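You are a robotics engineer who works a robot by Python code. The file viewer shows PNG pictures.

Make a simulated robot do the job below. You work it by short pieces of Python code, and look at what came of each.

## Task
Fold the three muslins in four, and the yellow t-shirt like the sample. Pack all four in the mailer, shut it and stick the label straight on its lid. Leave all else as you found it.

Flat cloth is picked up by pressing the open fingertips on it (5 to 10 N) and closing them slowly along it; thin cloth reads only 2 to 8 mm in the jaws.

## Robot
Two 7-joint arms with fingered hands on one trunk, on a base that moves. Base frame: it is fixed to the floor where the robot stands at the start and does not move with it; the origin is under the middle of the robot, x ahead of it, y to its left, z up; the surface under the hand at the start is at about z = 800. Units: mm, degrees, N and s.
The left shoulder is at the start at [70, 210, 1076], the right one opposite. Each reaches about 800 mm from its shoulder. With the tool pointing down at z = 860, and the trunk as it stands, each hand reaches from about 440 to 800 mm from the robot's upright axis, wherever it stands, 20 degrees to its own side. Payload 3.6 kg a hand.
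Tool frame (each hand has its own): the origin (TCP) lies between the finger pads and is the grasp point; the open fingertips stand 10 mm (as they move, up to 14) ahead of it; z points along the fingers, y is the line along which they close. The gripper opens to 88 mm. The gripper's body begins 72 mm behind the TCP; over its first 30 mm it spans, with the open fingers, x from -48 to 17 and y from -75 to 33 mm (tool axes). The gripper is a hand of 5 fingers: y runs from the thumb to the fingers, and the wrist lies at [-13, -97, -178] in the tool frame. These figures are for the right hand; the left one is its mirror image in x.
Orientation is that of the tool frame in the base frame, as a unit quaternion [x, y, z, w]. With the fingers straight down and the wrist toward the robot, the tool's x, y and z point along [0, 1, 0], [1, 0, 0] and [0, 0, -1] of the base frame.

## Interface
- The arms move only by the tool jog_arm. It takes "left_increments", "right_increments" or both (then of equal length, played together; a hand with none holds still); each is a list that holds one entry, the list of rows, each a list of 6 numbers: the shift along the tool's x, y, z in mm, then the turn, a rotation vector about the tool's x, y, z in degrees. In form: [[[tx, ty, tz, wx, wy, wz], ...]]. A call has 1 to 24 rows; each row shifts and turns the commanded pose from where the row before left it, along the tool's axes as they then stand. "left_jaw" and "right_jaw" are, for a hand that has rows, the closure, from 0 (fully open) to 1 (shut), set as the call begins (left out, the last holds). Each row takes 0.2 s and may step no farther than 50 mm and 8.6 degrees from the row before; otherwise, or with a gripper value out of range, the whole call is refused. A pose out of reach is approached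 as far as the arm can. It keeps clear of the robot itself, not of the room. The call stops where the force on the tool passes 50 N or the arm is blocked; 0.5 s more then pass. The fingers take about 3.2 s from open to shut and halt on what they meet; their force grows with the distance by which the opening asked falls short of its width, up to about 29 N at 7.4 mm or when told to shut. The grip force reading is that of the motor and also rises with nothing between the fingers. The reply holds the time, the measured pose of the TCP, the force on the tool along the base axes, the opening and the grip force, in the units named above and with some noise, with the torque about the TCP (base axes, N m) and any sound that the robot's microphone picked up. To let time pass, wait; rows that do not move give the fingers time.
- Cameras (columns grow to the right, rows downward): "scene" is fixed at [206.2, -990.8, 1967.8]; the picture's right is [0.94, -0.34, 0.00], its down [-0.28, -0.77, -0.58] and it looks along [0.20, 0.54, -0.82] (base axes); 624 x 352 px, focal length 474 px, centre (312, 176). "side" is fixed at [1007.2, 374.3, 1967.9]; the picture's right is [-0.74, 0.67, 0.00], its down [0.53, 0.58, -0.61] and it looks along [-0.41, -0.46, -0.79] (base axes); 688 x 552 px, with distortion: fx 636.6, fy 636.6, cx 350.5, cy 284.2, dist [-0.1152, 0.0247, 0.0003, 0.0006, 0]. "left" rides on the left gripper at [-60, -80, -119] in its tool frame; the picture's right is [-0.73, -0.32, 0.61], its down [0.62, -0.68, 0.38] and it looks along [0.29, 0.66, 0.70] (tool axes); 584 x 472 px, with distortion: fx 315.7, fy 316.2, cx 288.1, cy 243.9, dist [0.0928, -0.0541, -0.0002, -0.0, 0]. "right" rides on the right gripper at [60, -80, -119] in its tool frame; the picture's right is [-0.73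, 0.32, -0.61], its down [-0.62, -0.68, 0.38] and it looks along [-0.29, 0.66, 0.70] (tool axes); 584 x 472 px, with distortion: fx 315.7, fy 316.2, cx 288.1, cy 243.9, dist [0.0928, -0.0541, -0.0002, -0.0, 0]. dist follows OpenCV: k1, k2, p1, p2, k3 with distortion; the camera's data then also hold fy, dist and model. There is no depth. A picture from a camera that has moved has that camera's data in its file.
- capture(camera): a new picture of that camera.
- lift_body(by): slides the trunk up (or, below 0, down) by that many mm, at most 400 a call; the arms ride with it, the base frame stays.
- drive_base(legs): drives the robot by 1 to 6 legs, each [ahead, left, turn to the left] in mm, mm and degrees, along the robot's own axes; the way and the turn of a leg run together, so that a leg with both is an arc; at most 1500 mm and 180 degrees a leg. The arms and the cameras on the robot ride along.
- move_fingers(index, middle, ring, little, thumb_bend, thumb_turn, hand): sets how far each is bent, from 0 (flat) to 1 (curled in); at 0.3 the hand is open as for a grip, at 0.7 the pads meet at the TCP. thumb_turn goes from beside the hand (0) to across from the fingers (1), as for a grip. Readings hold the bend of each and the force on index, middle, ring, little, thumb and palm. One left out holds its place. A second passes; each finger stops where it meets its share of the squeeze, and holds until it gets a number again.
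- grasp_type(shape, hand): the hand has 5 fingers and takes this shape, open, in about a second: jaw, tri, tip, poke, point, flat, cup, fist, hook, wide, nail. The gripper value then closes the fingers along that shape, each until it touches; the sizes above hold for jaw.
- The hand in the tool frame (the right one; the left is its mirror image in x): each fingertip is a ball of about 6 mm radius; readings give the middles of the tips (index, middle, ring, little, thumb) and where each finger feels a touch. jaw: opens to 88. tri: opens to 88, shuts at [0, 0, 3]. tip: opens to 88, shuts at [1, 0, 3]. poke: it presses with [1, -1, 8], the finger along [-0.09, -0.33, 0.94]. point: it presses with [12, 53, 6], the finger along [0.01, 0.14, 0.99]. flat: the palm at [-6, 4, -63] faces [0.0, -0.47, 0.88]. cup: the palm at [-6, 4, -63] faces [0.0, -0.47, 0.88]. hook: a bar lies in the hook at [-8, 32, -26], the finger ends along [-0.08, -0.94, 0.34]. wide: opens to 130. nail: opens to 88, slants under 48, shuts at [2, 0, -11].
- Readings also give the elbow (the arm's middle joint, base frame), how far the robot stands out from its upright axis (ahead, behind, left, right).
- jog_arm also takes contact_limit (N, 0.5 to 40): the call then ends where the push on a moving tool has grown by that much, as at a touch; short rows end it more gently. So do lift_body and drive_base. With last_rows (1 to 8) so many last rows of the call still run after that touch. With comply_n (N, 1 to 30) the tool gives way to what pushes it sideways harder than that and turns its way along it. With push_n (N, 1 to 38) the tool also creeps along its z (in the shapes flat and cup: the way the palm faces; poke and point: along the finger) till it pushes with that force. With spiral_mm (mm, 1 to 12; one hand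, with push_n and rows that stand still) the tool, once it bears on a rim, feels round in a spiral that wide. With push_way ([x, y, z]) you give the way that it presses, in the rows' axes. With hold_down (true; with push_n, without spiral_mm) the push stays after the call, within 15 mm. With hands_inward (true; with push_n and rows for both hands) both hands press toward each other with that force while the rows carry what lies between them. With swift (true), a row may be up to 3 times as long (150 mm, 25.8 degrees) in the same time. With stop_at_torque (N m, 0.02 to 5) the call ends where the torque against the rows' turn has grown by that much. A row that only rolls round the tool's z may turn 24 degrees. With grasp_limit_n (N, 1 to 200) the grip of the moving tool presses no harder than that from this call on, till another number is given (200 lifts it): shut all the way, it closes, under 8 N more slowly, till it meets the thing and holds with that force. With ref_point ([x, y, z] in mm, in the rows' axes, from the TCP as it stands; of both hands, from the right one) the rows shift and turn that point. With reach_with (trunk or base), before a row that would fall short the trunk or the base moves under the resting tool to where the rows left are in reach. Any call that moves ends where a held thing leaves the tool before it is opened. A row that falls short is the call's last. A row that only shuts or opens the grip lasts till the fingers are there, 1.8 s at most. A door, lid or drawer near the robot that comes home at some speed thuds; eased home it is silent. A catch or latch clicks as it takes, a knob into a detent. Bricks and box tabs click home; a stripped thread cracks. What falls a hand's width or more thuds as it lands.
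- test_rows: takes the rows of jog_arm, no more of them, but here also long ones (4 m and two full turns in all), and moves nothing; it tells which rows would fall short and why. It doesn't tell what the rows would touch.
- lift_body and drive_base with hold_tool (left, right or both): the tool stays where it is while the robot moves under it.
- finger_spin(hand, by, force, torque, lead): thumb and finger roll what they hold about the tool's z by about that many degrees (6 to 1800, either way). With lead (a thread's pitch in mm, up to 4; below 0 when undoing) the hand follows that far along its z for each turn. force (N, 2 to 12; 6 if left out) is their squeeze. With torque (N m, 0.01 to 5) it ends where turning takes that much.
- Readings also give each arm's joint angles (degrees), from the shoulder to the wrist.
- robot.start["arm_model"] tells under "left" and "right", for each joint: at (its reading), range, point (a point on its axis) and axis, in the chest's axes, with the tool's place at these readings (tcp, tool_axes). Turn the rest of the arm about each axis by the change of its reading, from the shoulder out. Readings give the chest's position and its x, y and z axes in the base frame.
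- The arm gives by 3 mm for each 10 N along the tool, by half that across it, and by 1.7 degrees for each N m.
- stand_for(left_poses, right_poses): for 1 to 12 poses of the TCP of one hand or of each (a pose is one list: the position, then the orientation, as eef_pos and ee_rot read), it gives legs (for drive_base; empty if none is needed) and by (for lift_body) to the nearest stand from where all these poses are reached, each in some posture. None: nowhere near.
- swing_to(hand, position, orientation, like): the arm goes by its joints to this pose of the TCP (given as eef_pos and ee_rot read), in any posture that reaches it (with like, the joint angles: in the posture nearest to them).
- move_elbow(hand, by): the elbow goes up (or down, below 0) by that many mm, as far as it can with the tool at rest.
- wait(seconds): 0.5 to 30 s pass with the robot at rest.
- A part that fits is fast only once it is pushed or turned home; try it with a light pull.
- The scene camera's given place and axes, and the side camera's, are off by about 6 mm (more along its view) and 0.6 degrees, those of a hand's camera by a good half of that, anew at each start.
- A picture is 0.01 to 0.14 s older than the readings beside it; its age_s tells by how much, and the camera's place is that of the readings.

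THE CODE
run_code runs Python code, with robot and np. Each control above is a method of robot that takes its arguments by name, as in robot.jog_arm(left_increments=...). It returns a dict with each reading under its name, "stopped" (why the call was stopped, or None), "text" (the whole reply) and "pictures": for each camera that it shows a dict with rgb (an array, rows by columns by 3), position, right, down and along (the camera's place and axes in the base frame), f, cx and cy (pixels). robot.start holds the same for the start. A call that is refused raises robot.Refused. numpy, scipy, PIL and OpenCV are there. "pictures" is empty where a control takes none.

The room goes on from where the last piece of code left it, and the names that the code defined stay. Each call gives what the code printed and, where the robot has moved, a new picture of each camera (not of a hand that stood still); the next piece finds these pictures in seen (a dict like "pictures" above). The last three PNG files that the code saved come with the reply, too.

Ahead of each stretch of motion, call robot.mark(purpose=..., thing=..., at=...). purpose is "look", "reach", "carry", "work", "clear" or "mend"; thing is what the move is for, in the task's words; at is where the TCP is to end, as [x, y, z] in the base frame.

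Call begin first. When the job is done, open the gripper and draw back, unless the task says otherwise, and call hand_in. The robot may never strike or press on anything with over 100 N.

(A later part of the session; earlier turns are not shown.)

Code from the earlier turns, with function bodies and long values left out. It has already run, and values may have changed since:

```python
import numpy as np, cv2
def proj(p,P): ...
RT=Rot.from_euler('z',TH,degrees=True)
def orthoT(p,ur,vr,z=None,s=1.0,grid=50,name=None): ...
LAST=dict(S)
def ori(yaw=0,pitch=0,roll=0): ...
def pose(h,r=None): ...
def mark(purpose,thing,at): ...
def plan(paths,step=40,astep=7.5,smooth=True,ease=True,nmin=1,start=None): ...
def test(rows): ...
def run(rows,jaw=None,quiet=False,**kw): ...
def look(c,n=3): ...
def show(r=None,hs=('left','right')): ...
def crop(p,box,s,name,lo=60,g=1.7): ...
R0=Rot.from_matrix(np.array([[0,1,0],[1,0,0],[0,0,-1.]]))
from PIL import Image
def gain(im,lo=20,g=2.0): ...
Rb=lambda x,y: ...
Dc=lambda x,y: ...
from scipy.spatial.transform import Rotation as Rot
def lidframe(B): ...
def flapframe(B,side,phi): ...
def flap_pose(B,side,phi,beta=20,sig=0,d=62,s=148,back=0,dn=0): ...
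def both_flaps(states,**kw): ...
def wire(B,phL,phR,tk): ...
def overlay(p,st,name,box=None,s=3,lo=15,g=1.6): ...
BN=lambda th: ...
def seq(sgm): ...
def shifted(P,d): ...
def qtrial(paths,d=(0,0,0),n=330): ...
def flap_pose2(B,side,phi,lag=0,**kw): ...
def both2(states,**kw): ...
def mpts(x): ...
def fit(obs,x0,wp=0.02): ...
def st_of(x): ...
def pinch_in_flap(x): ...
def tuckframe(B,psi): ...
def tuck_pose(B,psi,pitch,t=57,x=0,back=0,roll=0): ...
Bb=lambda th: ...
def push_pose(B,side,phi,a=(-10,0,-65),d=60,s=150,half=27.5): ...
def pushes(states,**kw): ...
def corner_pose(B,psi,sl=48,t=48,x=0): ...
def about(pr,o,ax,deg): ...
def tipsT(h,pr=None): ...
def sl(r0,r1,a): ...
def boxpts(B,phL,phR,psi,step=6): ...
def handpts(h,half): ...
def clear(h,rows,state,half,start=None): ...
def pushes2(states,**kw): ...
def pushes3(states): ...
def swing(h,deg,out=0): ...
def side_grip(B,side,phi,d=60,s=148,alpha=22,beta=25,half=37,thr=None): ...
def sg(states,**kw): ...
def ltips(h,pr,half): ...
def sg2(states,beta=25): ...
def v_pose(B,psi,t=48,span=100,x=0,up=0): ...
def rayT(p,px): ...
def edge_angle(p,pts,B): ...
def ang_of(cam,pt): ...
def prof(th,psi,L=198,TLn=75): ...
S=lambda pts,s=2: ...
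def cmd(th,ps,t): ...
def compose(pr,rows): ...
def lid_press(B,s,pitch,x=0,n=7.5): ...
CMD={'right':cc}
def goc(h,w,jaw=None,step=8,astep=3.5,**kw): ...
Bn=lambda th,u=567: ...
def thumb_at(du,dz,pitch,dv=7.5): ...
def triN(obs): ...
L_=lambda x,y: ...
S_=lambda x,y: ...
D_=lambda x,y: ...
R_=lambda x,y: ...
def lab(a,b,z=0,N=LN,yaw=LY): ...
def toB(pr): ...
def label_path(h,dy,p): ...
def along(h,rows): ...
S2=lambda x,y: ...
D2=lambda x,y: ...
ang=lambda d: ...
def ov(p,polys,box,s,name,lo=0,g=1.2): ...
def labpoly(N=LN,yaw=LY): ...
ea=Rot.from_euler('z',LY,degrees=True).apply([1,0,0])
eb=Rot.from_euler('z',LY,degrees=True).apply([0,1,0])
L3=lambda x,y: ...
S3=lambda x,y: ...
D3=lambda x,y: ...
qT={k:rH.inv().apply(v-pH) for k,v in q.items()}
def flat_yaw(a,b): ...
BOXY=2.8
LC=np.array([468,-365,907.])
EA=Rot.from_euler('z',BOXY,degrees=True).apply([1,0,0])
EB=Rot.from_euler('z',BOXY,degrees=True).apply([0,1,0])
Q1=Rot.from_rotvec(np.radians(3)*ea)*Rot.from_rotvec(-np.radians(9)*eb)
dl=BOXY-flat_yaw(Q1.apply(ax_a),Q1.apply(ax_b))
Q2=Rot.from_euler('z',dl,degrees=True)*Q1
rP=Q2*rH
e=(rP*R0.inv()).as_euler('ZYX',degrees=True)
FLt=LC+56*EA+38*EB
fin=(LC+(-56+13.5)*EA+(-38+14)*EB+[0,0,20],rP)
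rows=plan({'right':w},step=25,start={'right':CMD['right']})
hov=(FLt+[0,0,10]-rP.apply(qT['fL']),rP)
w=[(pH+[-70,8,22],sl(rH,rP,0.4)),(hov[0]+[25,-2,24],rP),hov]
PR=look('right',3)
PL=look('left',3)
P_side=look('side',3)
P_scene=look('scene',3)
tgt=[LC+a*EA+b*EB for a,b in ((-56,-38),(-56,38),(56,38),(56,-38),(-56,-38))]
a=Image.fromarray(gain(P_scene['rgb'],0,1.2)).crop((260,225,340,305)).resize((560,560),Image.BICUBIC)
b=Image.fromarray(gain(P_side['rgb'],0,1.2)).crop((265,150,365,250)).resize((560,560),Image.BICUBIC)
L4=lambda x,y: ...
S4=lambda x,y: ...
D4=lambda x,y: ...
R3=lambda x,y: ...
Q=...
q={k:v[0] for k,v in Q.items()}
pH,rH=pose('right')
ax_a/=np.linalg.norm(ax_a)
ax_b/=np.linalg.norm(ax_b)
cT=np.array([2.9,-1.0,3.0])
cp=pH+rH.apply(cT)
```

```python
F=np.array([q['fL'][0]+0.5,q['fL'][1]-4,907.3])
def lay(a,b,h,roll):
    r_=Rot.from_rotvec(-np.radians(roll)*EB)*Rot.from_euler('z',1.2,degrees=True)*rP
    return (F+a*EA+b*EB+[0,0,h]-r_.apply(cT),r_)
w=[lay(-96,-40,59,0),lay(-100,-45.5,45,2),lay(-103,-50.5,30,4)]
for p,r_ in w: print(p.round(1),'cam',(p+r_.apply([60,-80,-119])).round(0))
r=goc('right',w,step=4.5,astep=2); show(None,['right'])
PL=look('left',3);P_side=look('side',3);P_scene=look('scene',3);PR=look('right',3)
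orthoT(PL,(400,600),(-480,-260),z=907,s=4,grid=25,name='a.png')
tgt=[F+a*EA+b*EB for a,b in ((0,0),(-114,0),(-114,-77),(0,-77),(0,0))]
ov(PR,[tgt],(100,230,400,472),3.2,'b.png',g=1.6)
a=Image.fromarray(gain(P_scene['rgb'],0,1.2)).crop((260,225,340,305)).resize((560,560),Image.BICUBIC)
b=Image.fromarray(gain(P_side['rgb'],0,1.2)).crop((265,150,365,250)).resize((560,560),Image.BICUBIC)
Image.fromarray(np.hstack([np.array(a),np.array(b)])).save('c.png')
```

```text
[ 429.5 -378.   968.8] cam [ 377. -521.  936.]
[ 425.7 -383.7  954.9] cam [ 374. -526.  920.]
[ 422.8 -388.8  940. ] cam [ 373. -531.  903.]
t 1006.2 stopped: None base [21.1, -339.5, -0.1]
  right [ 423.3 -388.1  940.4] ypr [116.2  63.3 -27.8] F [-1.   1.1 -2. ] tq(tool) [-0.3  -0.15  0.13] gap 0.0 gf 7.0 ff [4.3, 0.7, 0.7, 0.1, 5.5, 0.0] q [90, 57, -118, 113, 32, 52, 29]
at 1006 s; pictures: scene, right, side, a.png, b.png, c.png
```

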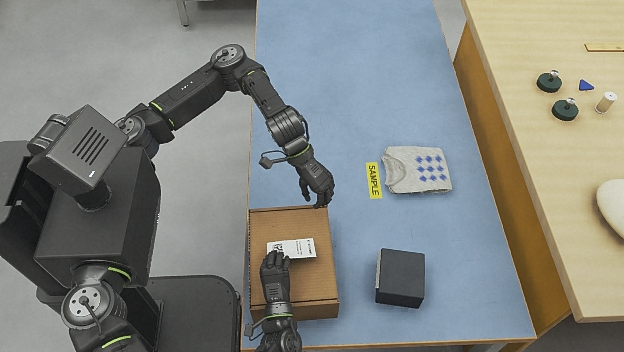

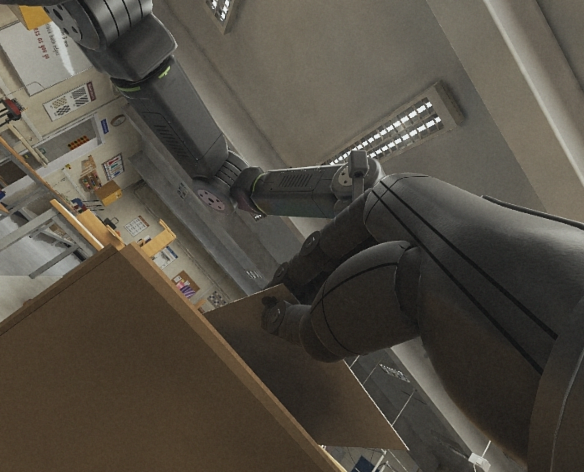

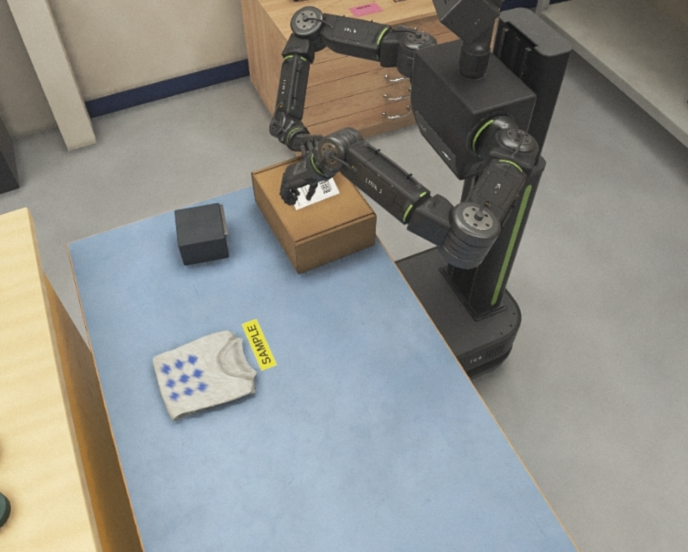

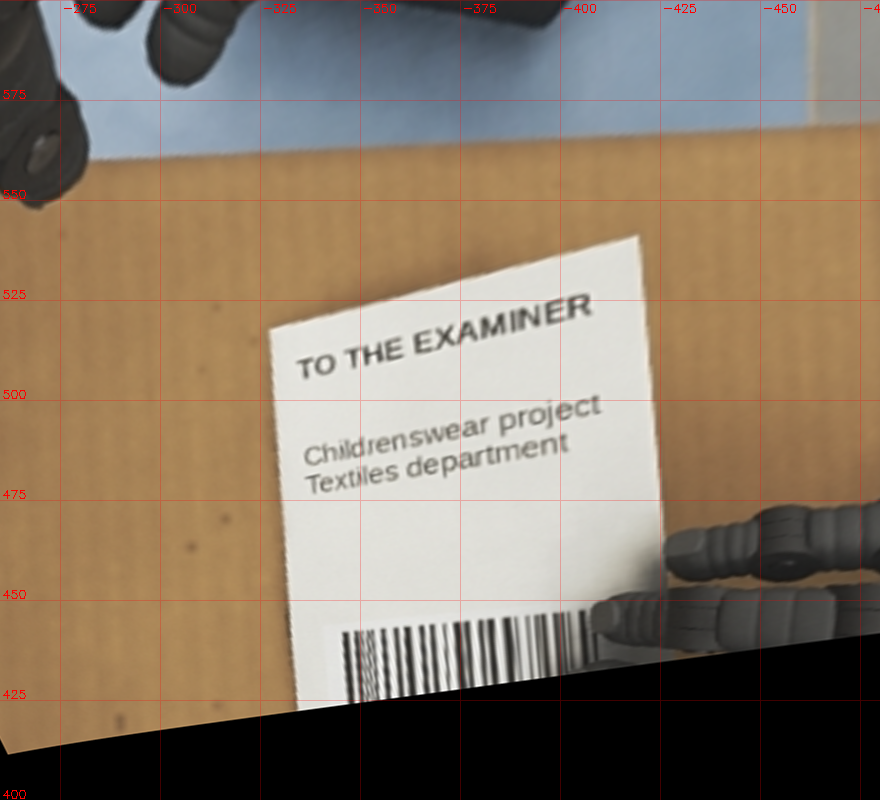

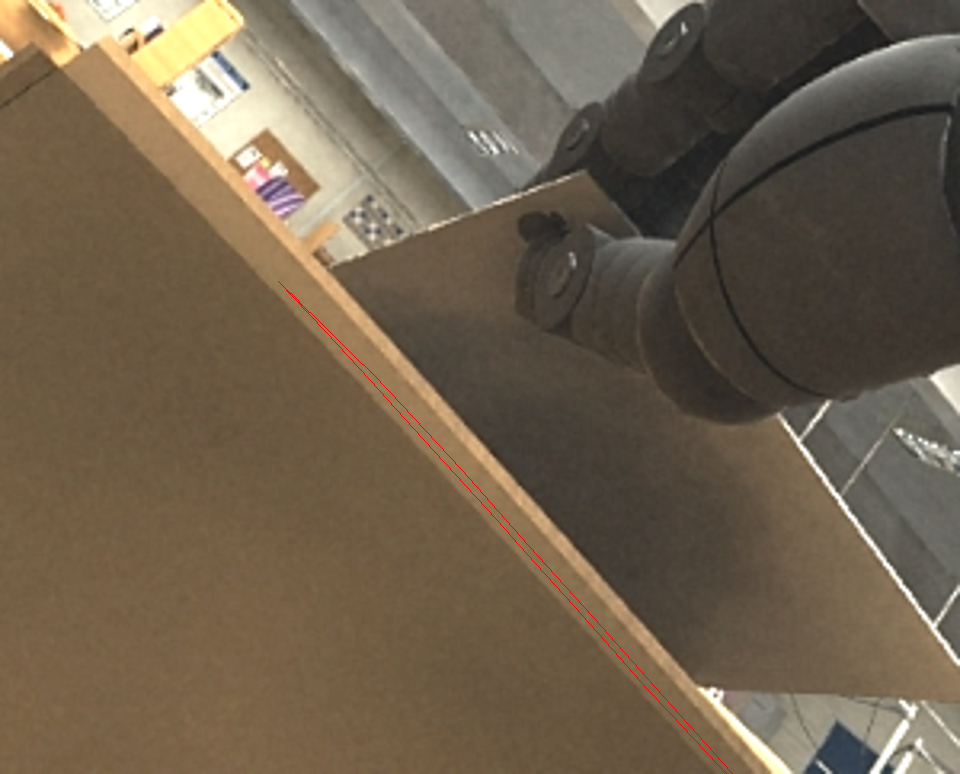

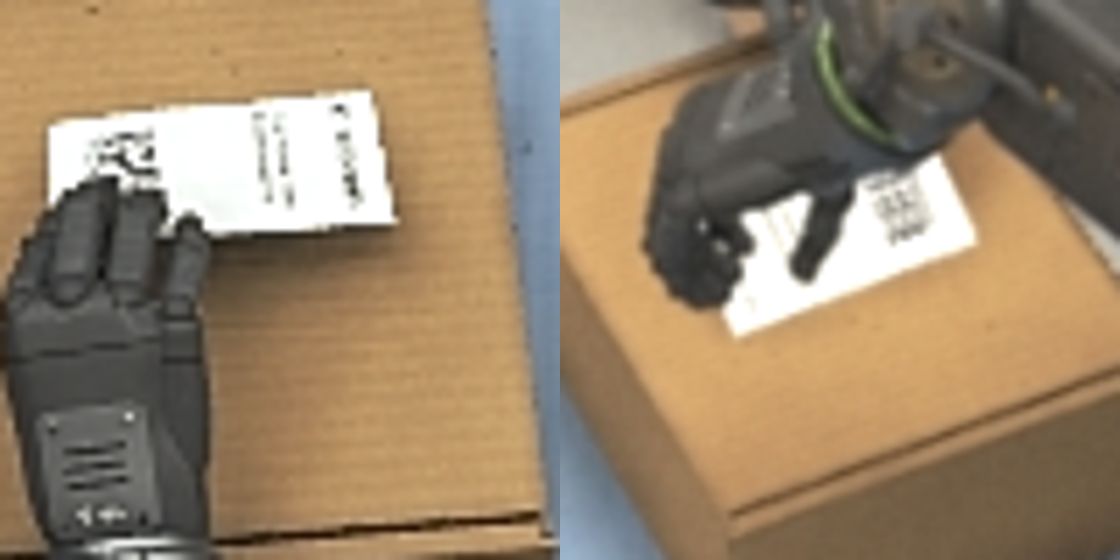

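```python
from scipy.ndimage import map_coordinates
def edge_fit(p,P0,P1,half=5,chan=2,mode='step',n=24):
    P0,P1=np.array(P0,float),np.array(P1,float); d=(P1-P0)/np.linalg.norm(P1-P0); nn=np.array([-d[1],d[0],0]); ts=np.linspace(0,1,n); offs=np.arange(-half,half+.01,0.1); img=p['rgb'][...,chan].astype(float); res=[]
    for t in ts:
        prof_=0
        for k in np.linspace(-2,2,5):
            X=P0+t*(P1-P0)+k*d+offs[:,None]*nn; uv=np.asarray(proj(p,RT.apply(X))); prof_=prof_+map_coordinates(img,[uv[:,1],uv[:,0]],order=1)
        if mode=='step':
            a,b=prof_[:6].mean(),prof_[-6:].mean(); f=np.clip((prof_-a)/(b-a+1e-9),0,1); res.append(half-f.sum()*0.1)
        else:
            wgt=np.clip(np.median(prof_)-prof_,0,None)**2; res.append((wgt*offs).sum()/wgt.sum())
    L=np.linalg.norm(P1-P0); c=np.polyfit(ts*L,res,1)
    return round(ang(d)+np.degrees(np.arctan(c[0])),2),round(float(np.mean(res)),1),round(float(np.std(np.array(res)-np.polyval(c,ts*L))),2)
def bx(a,b,z=907): return np.array([466.6,-364.9,z])+a*EA+b*EB
PL=look('left',4);P_side=look('side',6);P_scene=look('scene',6)
for nm,p in (('left',PL),('side',P_side),('scene',P_scene)):
    print(nm,'label left edge',edge_fit(p,bx(-38 if nm=='left' else -50,34),bx(48,34),half=7),'left gap',edge_fit(p,bx(0 if nm=='left' else -85,122.5),bx(85,122.5),half=6,chan=0,mode='line'),'right gap',edge_fit(p,bx(30,-122.5),bx(90,-122.5),half=6,chan=0,mode='line'))
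print('back edge',edge_fit(PL,bx(98,-110),bx(98,70),half=7,chan=2))
```

```text
left label left edge (np.float64(4.31), -0.1, 0.11) left gap (np.float64(2.6), 1.1, 0.03) right gap (np.float64(2.68), -1.0, 0.03)
side label left edge (np.float64(4.56), -0.7, 0.2) left gap (np.float64(2.74), 1.7, 0.2) right gap (np.float64(2.55), -0.6, 0.19)
scene label left edge (np.float64(3.36), 2.4, 0.71) left gap (np.float64(2.69), 2.4, 0.64) right gap (np.float64(2.23), -0.6, 0.19)
back edge (np.float64(92.72), 0.6, 0.12)
at 1006 s; pictures: none, as the robot has not moved
```

```python
Fa=bx(55,34); zax=np.array([0,0,1.])
w=[about(lay(-103,-50.5,30,4),Fa,zax,-1.35),about(lay(-103.3,-55,21,4),Fa,zax,-1.35)]
print([p.round(1) for p,_ in w])
r=goc('right',w,step=3.5,astep=1.5,contact_limit=4); show(None,['right'])
PL=look('left',4);P_side=look('side',6);P_scene=look('scene',6);PR=look('right',3)
for nm,p in (('left',PL),('side',P_side),('scene',P_scene)):
    print(nm,'label left edge',edge_fit(p,bx(-38 if nm=='left' else -50,35),bx(48,35),half=7))
orthoT(PL,(400,600),(-480,-260),z=907,s=4,grid=25,name='a.png')
crop(PR,(150,230,450,472),3.2,'b.png',lo=0,g=1.8)
```

```text
[array([ 421.4, -386.5,  940. ]), array([ 421.2, -391.1,  931. ])]
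t 1007.8 stopped: None base [21.1, -339.5, -0.1]
  right [ 421.4 -390.1  931.5] ypr [115.4  63.3 -28.2] F [-1.2  0.5 -1.9] tq(tool) [-0.26 -0.19  0.15] gap 0.0 gf 6.7 ff [4.3, 0.6, 0.8, 0.1, 5.7, 0.1] q [88, 58, -118, 113, 32, 51, 27]
left label left edge (np.float64(3.73), 0.2, 0.11)
side label left edge (np.float64(4.24), -0.2, 0.22)
scene label left edge (np.float64(3.04), 2.8, 0.54)
at 1008 s; pictures: scene, right, side, a.png, b.png
```

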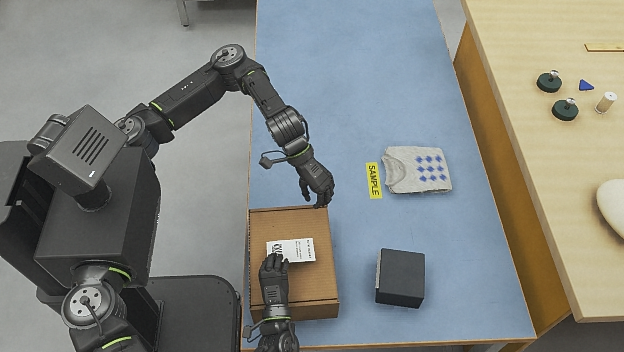

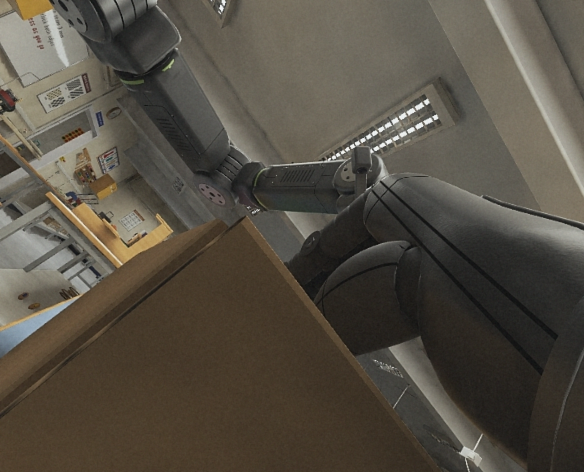

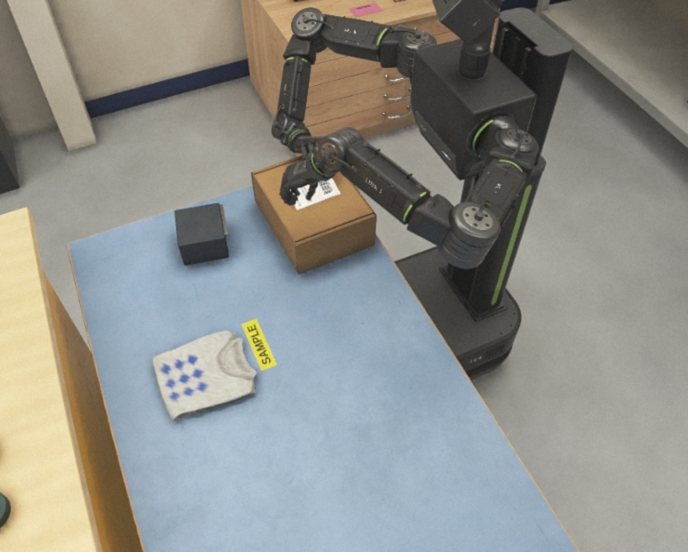

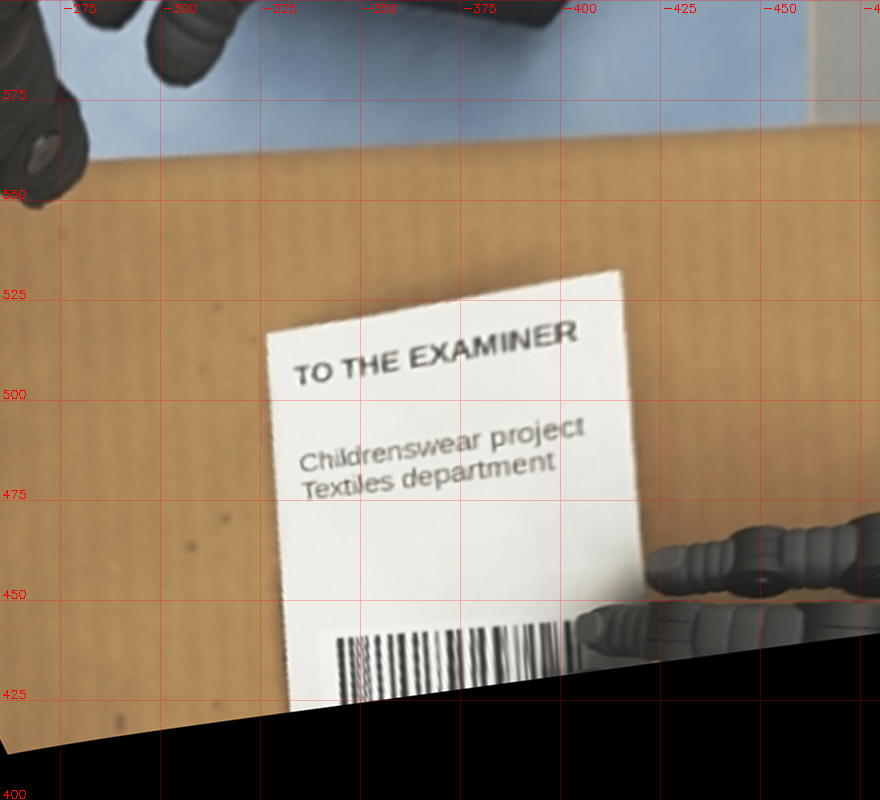

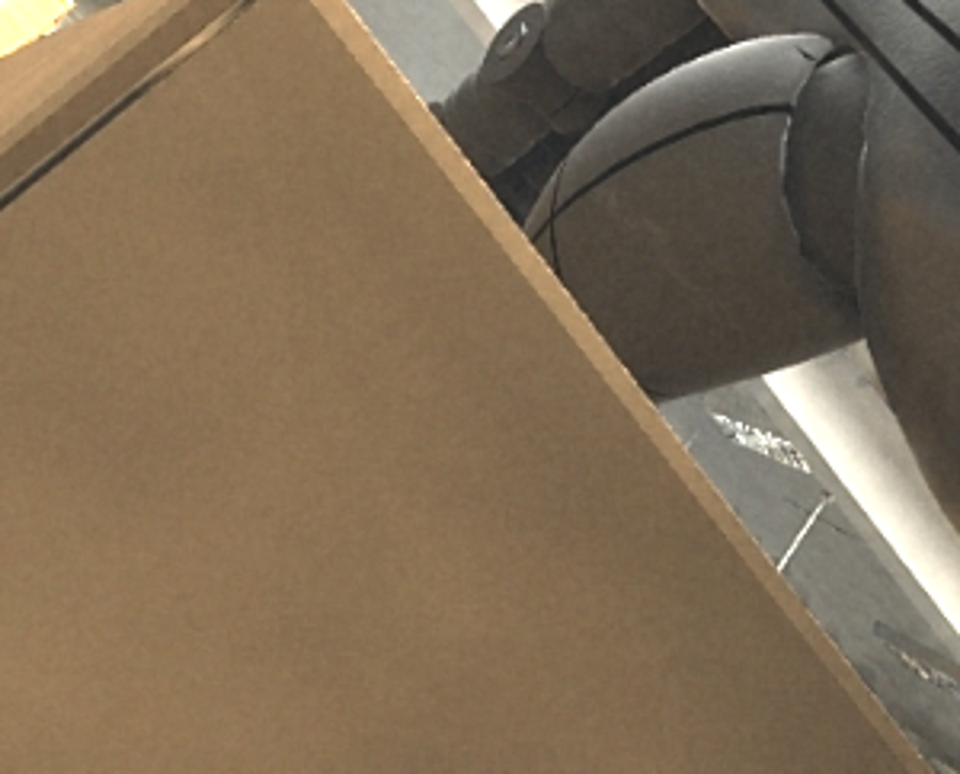

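```python
rl=ori(-38,-1.2,-2)
idx=bx(34,-8); pl=np.array([*(idx-rl.apply([-4.5,28,3]))[:2],922.])
CMD['left']=pose('left')
wL=[(pl+[6,10,36],rl),(pl,rl)]
cr=about(CMD['right'],bx(0,0),zax,-1.0)
rows=plan({'left':wL,'right':[cr,cr]},step=16,start=CMD); print(test(rows),pl)
mark('work','label',pl-[0,0,6])
r=run(rows,jaw={'left':0.5},quiet=True)
for h in rows: CMD[h]=compose(CMD[h],rows[h])
show(); print(tipsT('left').round(1))
PL=look('left',3);P_scene=look('scene',4);P_side=look('side',4)
orthoT(PL,(390,560),(-450,-290),z=907,s=5,grid=25,name='a.png')
for nm,p in (('left',PL),('side',P_side),('scene',P_scene)):
    print(nm,'label left edge',edge_fit(p,bx(-52,35),bx(-25,35),half=7))
```

```text
True [ 481.77087922 -350.40505641  922.        ]
t 1010.1 stopped: None base [21.1, -339.5, -0.1]
  left [ 482.3 -350.5  922.6] ypr [-38.1  -1.2  -2. ] F [-0.9  1.2  0.7] tq(tool) [-0.14 -0.04  0.01] gap 42.3 gf 0.1 ff [0.2, 0.1, 0.1, 0.1, 0.4, 0.1] q [96, 32, -92, 118, 68, -64, 54]
  right [ 421.2 -390.5  931.5] ypr [114.1  63.4 -27.9] F [-1.4  0.3 -1.5] tq(tool) [-0.15 -0.23  0.15] gap 0.0 gf 7.5 ff [4.1, 0.4, 0.6, 0.0, 5.3, 0.0] q [88, 58, -118, 114, 33, 50, 26]
[[ 500.8 -372.4  918.3]
 [ 510.2 -359.9  918.8]
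 [ 518.3 -349.8  920.8]
 [ 528.3 -340.6  931. ]
 [ 459.4 -332.3  919.8]]
left label left edge (np.float64(2.11), 1.7, 0.15)
side label left edge (np.float64(1.74), -4.9, 0.07)
scene label left edge (np.float64(-14.97), -2.5, 3.13)
at 1010 s; pictures: scene, left, side, a.png
```

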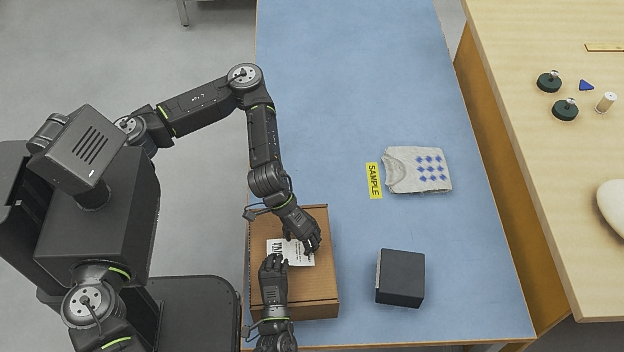

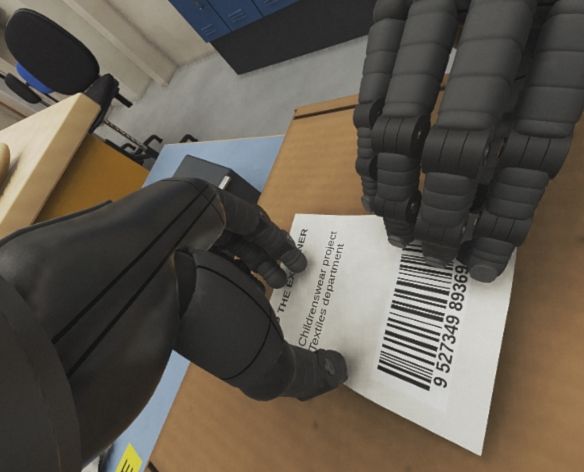

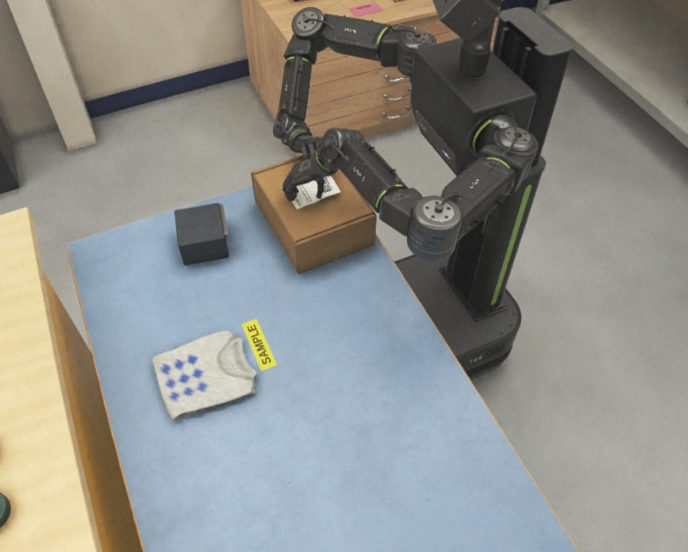

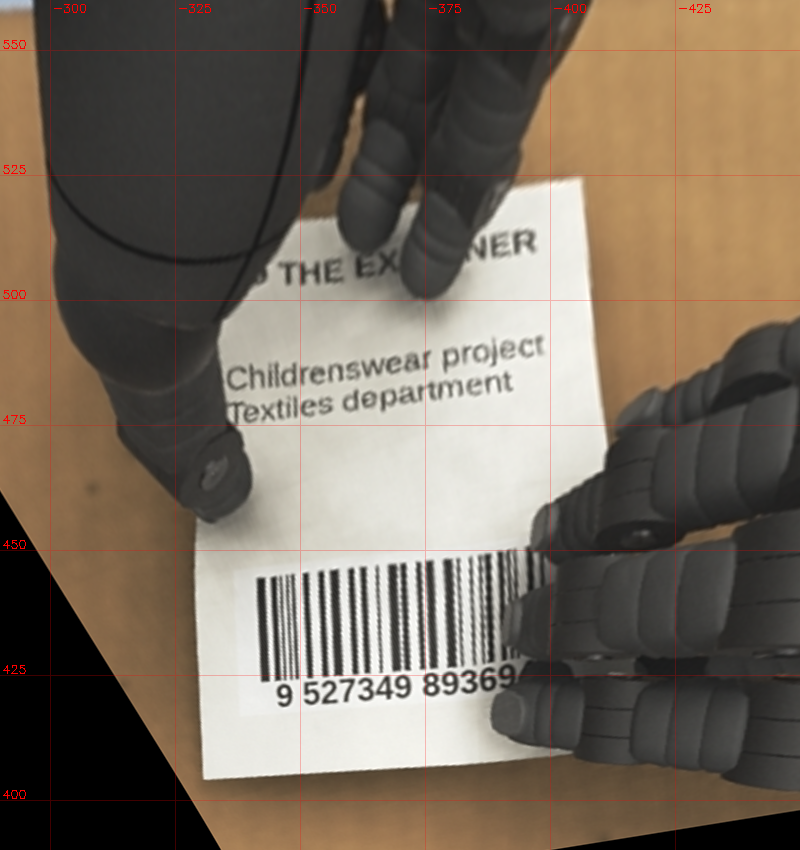

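```python
r=goc('left',[(np.array([*pl[:2],915.]),rl)],step=1.5,contact_limit=6); show(); print(tipsT('left').round(1))
PL=look('left',3)
orthoT(PL,(390,560),(-450,-290),z=907,s=5,grid=25,name='a.png')
```

```text
t 1011.8 stopped: stopped in row 6 (left hand): the force on the tool changed by as much as was asked; the commanded pose now lies on the row's line, as far along as the tool got base [21.1, -339.5, -0.1]
  left [ 481.5 -350.3  920.5] ypr [-38.1  -1.3  -2.1] F [-1.   0.4  1.8] tq(tool) [-0.09  0.05 -0.01] gap 43.8 gf 0.0 ff [1.0, 0.0, 0.0, 0.1, 0.8, 0.0] q [96, 32, -92, 118, 68, -64, 54]
  | stopped in row 6 (left hand): the force on the tool changed by as much as was asked; the commanded pose now lies on the row's line, as far along as the tool got
t 1011.8 stopped: stopped in row 6 (left hand): the force on the tool changed by as much as was asked; the commanded pose now lies on the row's line, as far along as the tool got base [21.1, -339.5, -0.1]
  left [ 481.5 -350.3  920.5] ypr [-38.1  -1.3  -2.1] F [-1.   0.4  1.8] tq(tool) [-0.09  0.05 -0.01] gap 43.8 gf 0.0 ff [1.0, 0.0, 0.0, 0.1, 0.8, 0.0] q [96, 32, -92, 118, 68, -64, 54]
  right [ 421.2 -390.4  931.5] ypr [114.1  63.4 -27.9] F [-1.5  0.1 -2.2] tq(tool) [-0.16 -0.26  0.2 ] gap 0.0 gf 6.5 ff [4.4, 0.2, 0.3, 0.1, 6.2, 0.0] q [88, 58, -118, 114, 33, 50, 26]
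  | stopped in row 6 (left hand): the force on the tool changed by as much as was asked; the commanded pose now lies on the row's line, as far along as the tool got
[[ 501.5 -370.9  916.9]
 [ 509.4 -359.8  916.6]
 [ 517.6 -349.6  918.6]
 [ 527.6 -340.5  928.8]
 [ 458.8 -332.2  918.6]]
at 1012 s; pictures: scene, side, a.png
```

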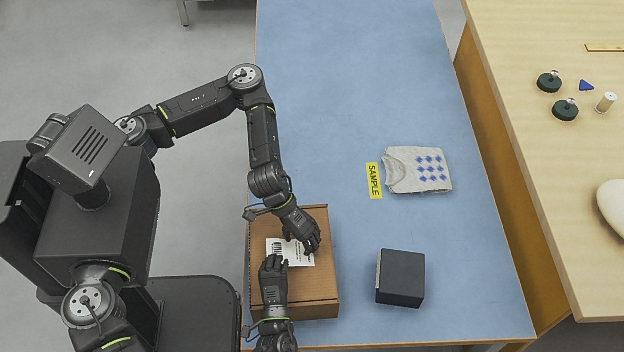

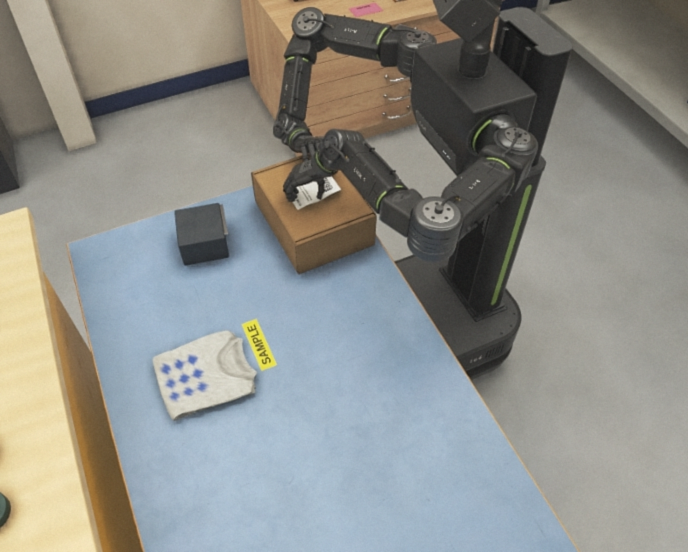

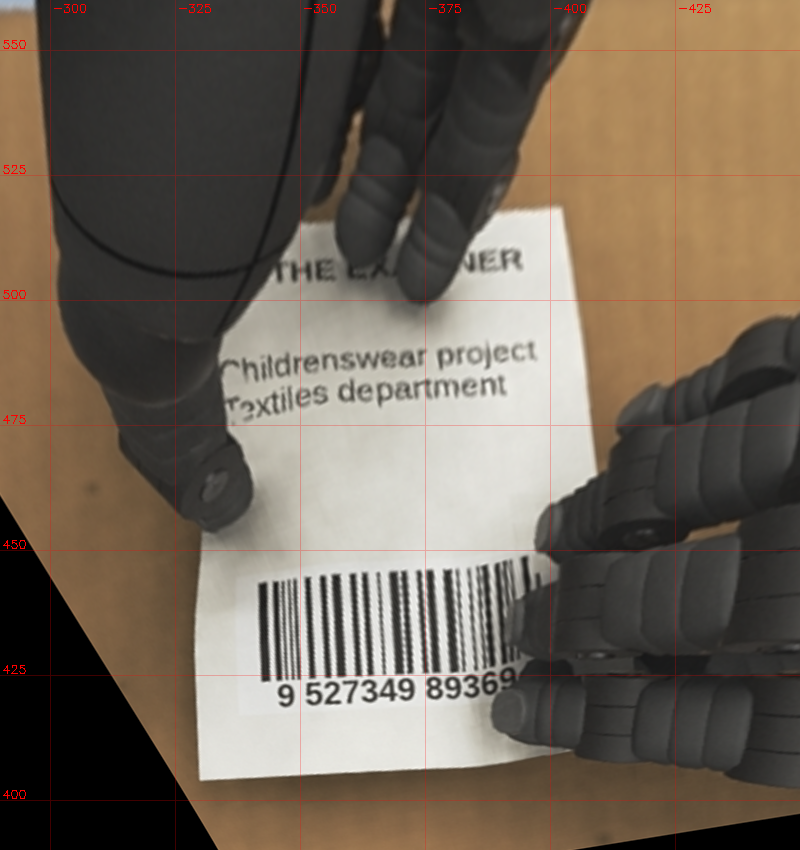

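```python
CMD['left']=pose('left')
p0,r0=CMD['right']
mark('clear','label',p0-70*EB+[0,0,40])
r=goc('right',[(p0+[0,0,2.5],r0)],jaw=0.84,step=1); 
r=goc('right',[(p0-16*EB+[0,0,3.5],r0),(p0-42*EB+[0,0,8],r0),(p0-80*EB+[0,0,45],r0)],step=12); show()
PL=look('left',3);PR=look('right',3)
orthoT(PL,(390,560),(-450,-290),z=907,s=5,grid=25,name='a.png')
crop(PR,(100,230,400,472),3.2,'b.png',lo=0,g=1.5)
```

```text
t 1016.9 stopped: None base [21.1, -339.5, -0.1]
  left [ 481.6 -350.9  919.7] ypr [-38.1  -1.3  -2. ] F [-0.8  0.4  0.2] tq(tool) [-0.05  0.04 -0.03] gap 43.0 gf 0.1 ff [0.0, 0.0, 0.0, 0.0, 0.1, 0.0] q [96, 32, -92, 118, 68, -64, 54]
  right [ 425.1 -470.7  975.9] ypr [114.1  63.4 -27.9] F [-1.6  1.5 -2.3] tq(tool) [-0.3  -0.26  0.2 ] gap 13.3 gf 0.0 ff [0.1, 0.0, 0.0, 0.1, 1.1, 0.0] q [96, 71, -119, 113, 24, 59, 42]
at 1017 s; pictures: scene, right, side, a.png, b.png
```

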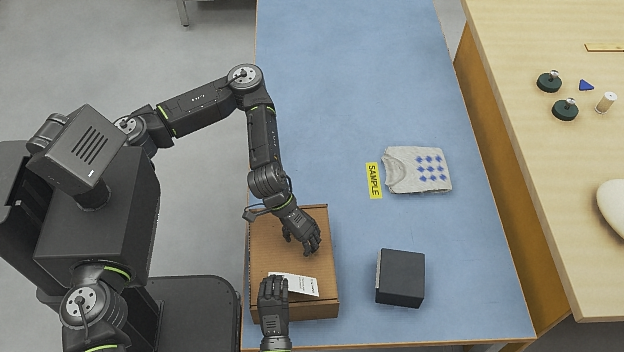

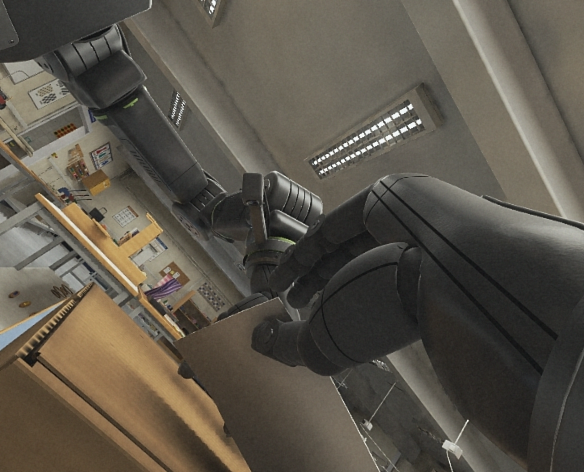

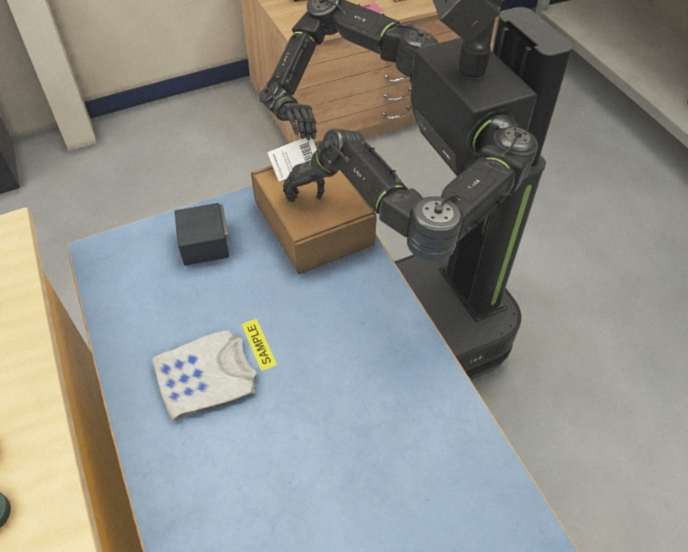

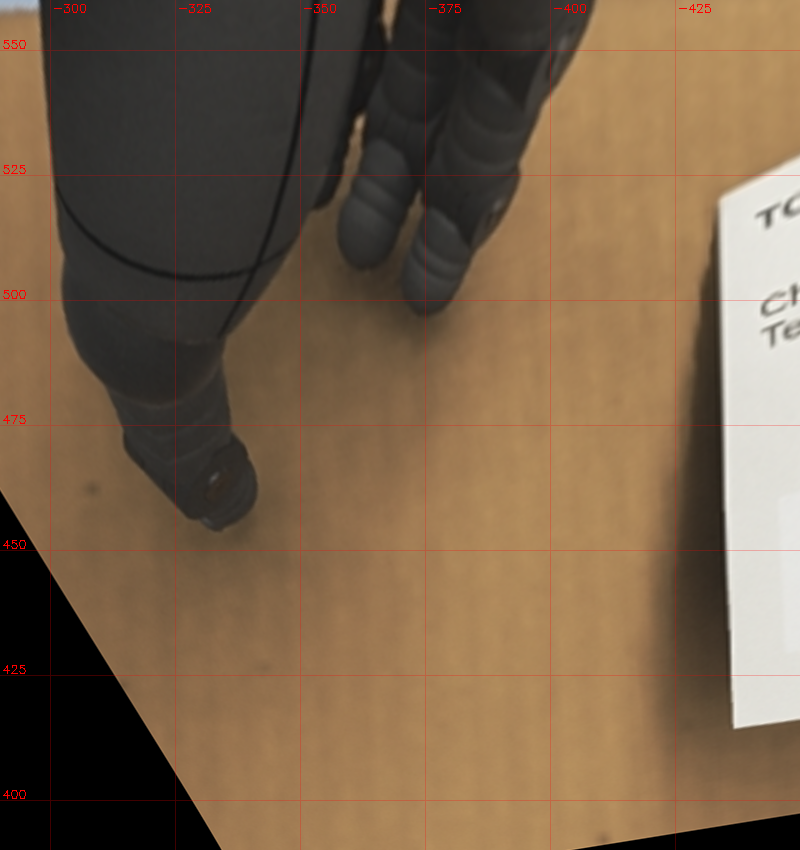

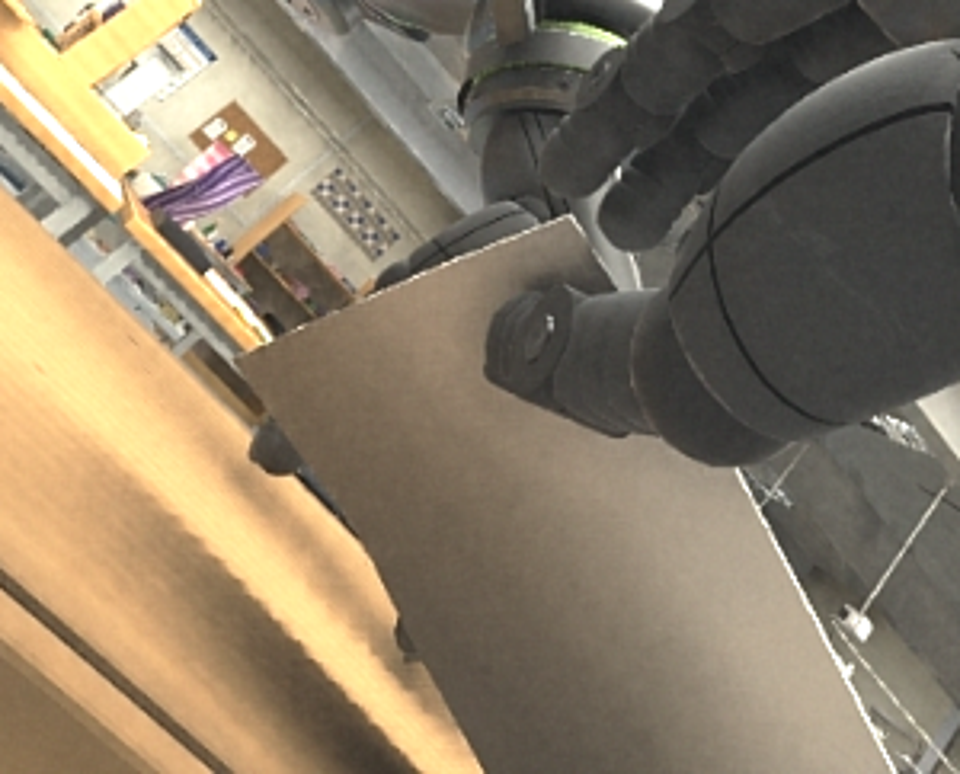

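```python
P_scene=look('scene',4);P_side=look('side',4)
a=Image.fromarray(gain(P_scene['rgb'],0,1.2)).crop((250,245,330,325)).resize((560,560),Image.BICUBIC)
b=Image.fromarray(gain(P_side['rgb'],0,1.2)).crop((255,115,335,195)).resize((560,560),Image.BICUBIC)
Image.fromarray(np.hstack([np.array(a),np.array(b)])).save('a.png')
crop(PL,(280,60,584,340),3,'b.png',lo=0,g=1.1)
crop(PR,(150,270,420,472),3.6,'c.png',lo=0,g=1.5)
print(LAST['right_fingertips'],LAST.get('right_bend'), LAST['text'][-700:])
```

```text
[[4.3, 13.1, 3.0], [-9.4, 12.2, 3.4], [-22.5, 13.5, -0.2], [-34.6, 15.1, -9.8], [-0.6, -16.1, 3.4]] [0.64, 0.64, 0.64, 0.63, 0.64, 1.0] pe: jaw
right_bend: [0.64, 0.64, 0.64, 0.63, 0.64, 1.0]
right_finger forces: [0.1, 0.0, 0.0, 0.1, 1.1, 0.0]
right_fingertips: [[4.3, 13.1, 3.0], [-9.4, 12.2, 3.4], [-22.5, 13.5, -0.2], [-34.6, 15.1, -9.8], [-0.6, -16.1, 3.4]]
right_touch: [-, -, -, -, [-2.0, -10.7, 4.4]]
right_joint angles: [96.4, 71.1, -119.2, 112.8, 24.0, 59.1, 41.7]
right_elbow: [-45.0, -860.0, 1077.0]
right joints allow a turn about the tool's z of: [70.0, -210.0]
trunk travel left (down, up): [-613.0, 327.0]
robot x, y, heading: [-82.6, -330.0, -17.7]
stands out: [520.0, 270.0, 410.0, 560.0]
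chest position: [-81.0, -334.2, 1077.1]
chest axes: [[0.9545, -0.2981, -0.0027], [0.2981, 0.9545, 0.0009], [0.0023, -0.0016, 1.0]]
at 1017 s; pictures: a.png, b.png, c.png
```

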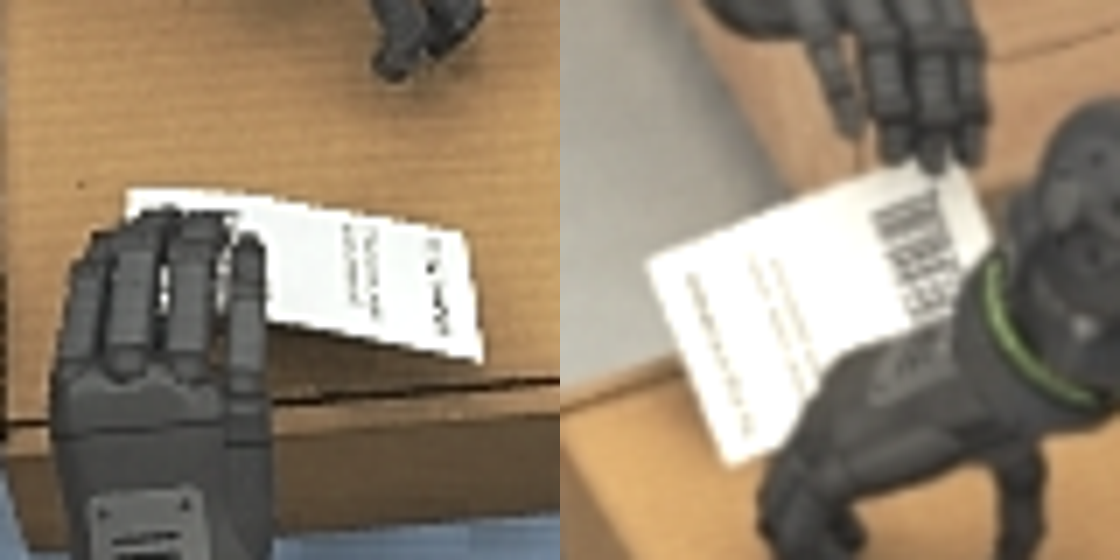

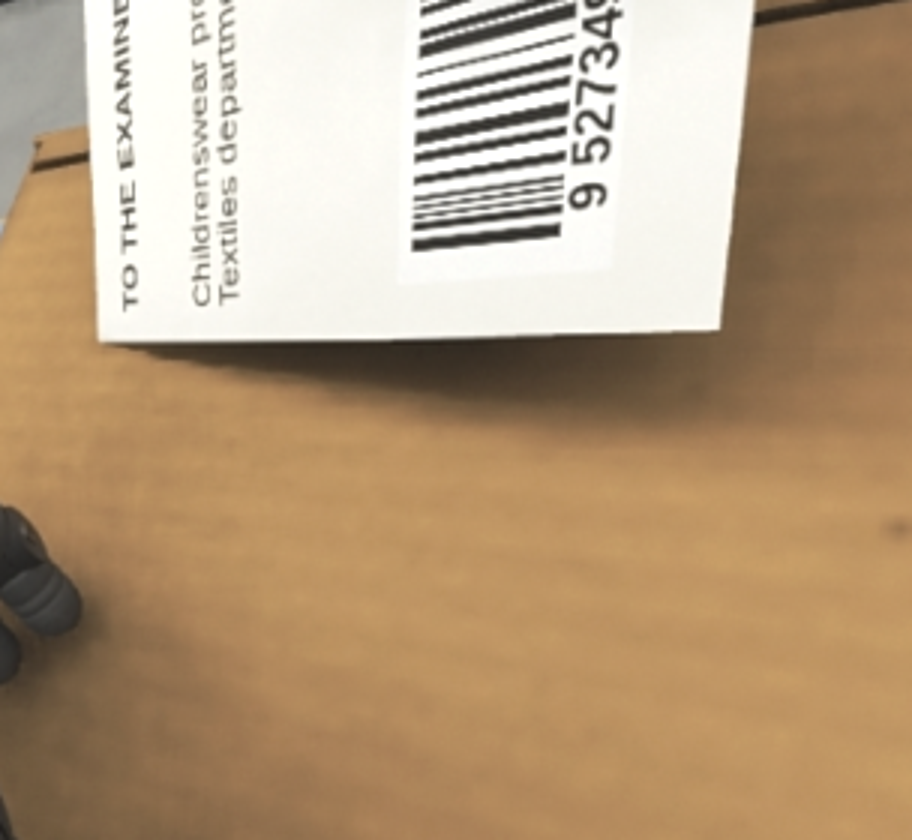

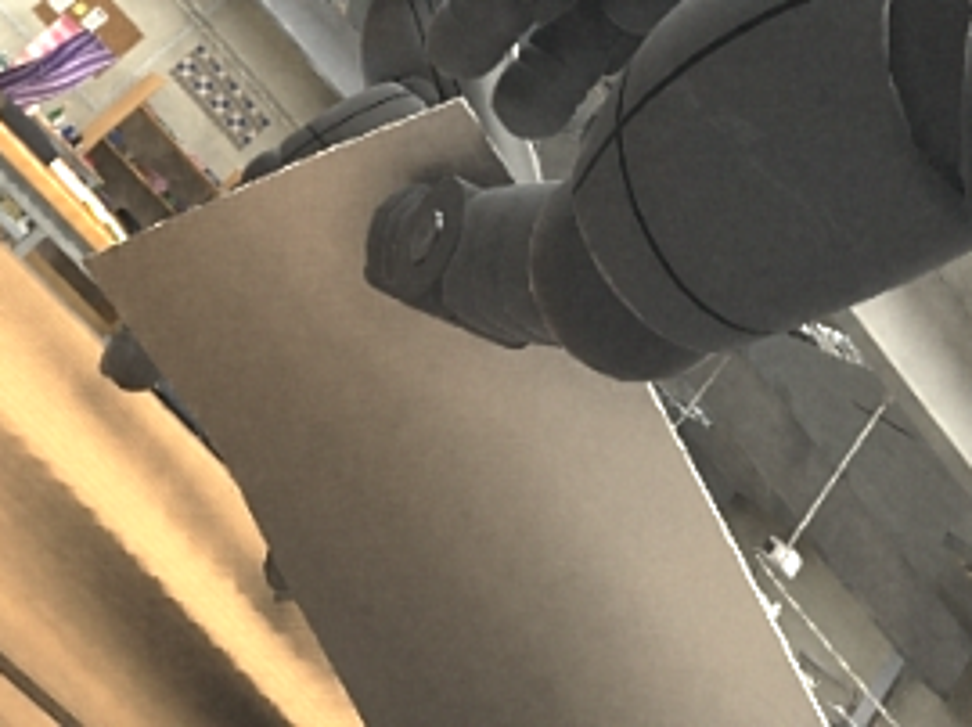

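```python
S5=lambda x,y:(P_scene,(250+x/7-.5,245+y/7-.5)); D5=lambda x,y:(P_side,(255+(x-560)/7-.5,115+y/7-.5)); L5=lambda x,y:(PL,(280+x/3-.5,60+y/3-.5)); R5=lambda x,y:(PR,(150+x/3.6-.5,270+y/3.6-.5))
Q={'nL':triN([S5(127,189),L5(720,330),R5(86,260)]),'fL':triN([S5(465,230),D5(728,467),L5(98,341)]),'fR':triN([S5(484,364),D5(643,262)]),'nR':triN([D5(950,147),R5(463,98)])}
for k,v in Q.items(): print(k,v)
q={k:v[0] for k,v in Q.items()}; pH,rH=pose('right')
print([np.linalg.norm(q[a]-q[b]).round(1) for a,b in (('nR','nL'),('fR','fL'),('nR','fR'),('nL','fL'))])
qT2={k:rH.inv().apply(v-pH) for k,v in q.items()}; print({k:v.round(1) for k,v in qT2.items()})
ax_a=(q['fL']+q['fR']-q['nL']-q['nR']); ax_a/=np.linalg.norm(ax_a); ax_b=(q['fL']+q['nL']-q['fR']-q['nR']); ax_b/=np.linalg.norm(ax_b)
print(ax_a.round(3),ax_b.round(3),'flat yaw',flat_yaw(ax_a,ax_b))
cT2=np.array([-2,-10.7,4.4]); cp=pH+rH.apply(cT2); print('contact',cp.round(1),'rel fL',[((cp-q['fL'])@e_).round(1) for e_ in (EA,EB,zax)],np.linalg.norm(cp-q['fL']).round(1),'rel nL',[((cp-q['nL'])@e_).round(1) for e_ in (EA,EB,zax)])
print('box check',edge_fit(PL,bx(20,-122.5),bx(90,-122.5),half=6,chan=0,mode='line'),edge_fit(P_side,bx(-85,122.5),bx(85,122.5),half=6,chan=0,mode='line'))
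```

```text
nL (array([ 412.4, -422.6,  929.6]), [1.4, 2.4, 2.7])
fL (array([ 522.5, -433.7,  906.4]), [3.8, 1.3, 1.3])
fR (array([ 527.8, -494.7,  952.2]), [0.5, 0.6])
nR (array([ 417.9, -481.7,  974.8]), [0.6, 0.2])
[np.float64(74.6), np.float64(76.5), np.float64(113.0), np.float64(113.1)]
{'nL': array([ 23.1, -19.4,  60.9]), 'fL': array([-79.9, -64.8,  71.5]), 'fR': array([-96. , -49.7,  -1.8]), 'nR': array([  7. ,  -4.2, -10.3])}
[ 0.973 -0.107 -0.203] [-0.071  0.795 -0.602] flat yaw -1.2338158037055251
contact [ 429.5 -471.1  965. ] rel fL [np.float64(-94.7), np.float64(-32.8), np.float64(58.6)] 116.1 rel nL [np.float64(14.7), np.float64(-49.3), np.float64(35.4)]
box check (np.float64(3.45), -0.6, 3.08) (np.float64(2.77), 1.6, 0.21)
at 1017 s; pictures: none, as the robot has not moved
```

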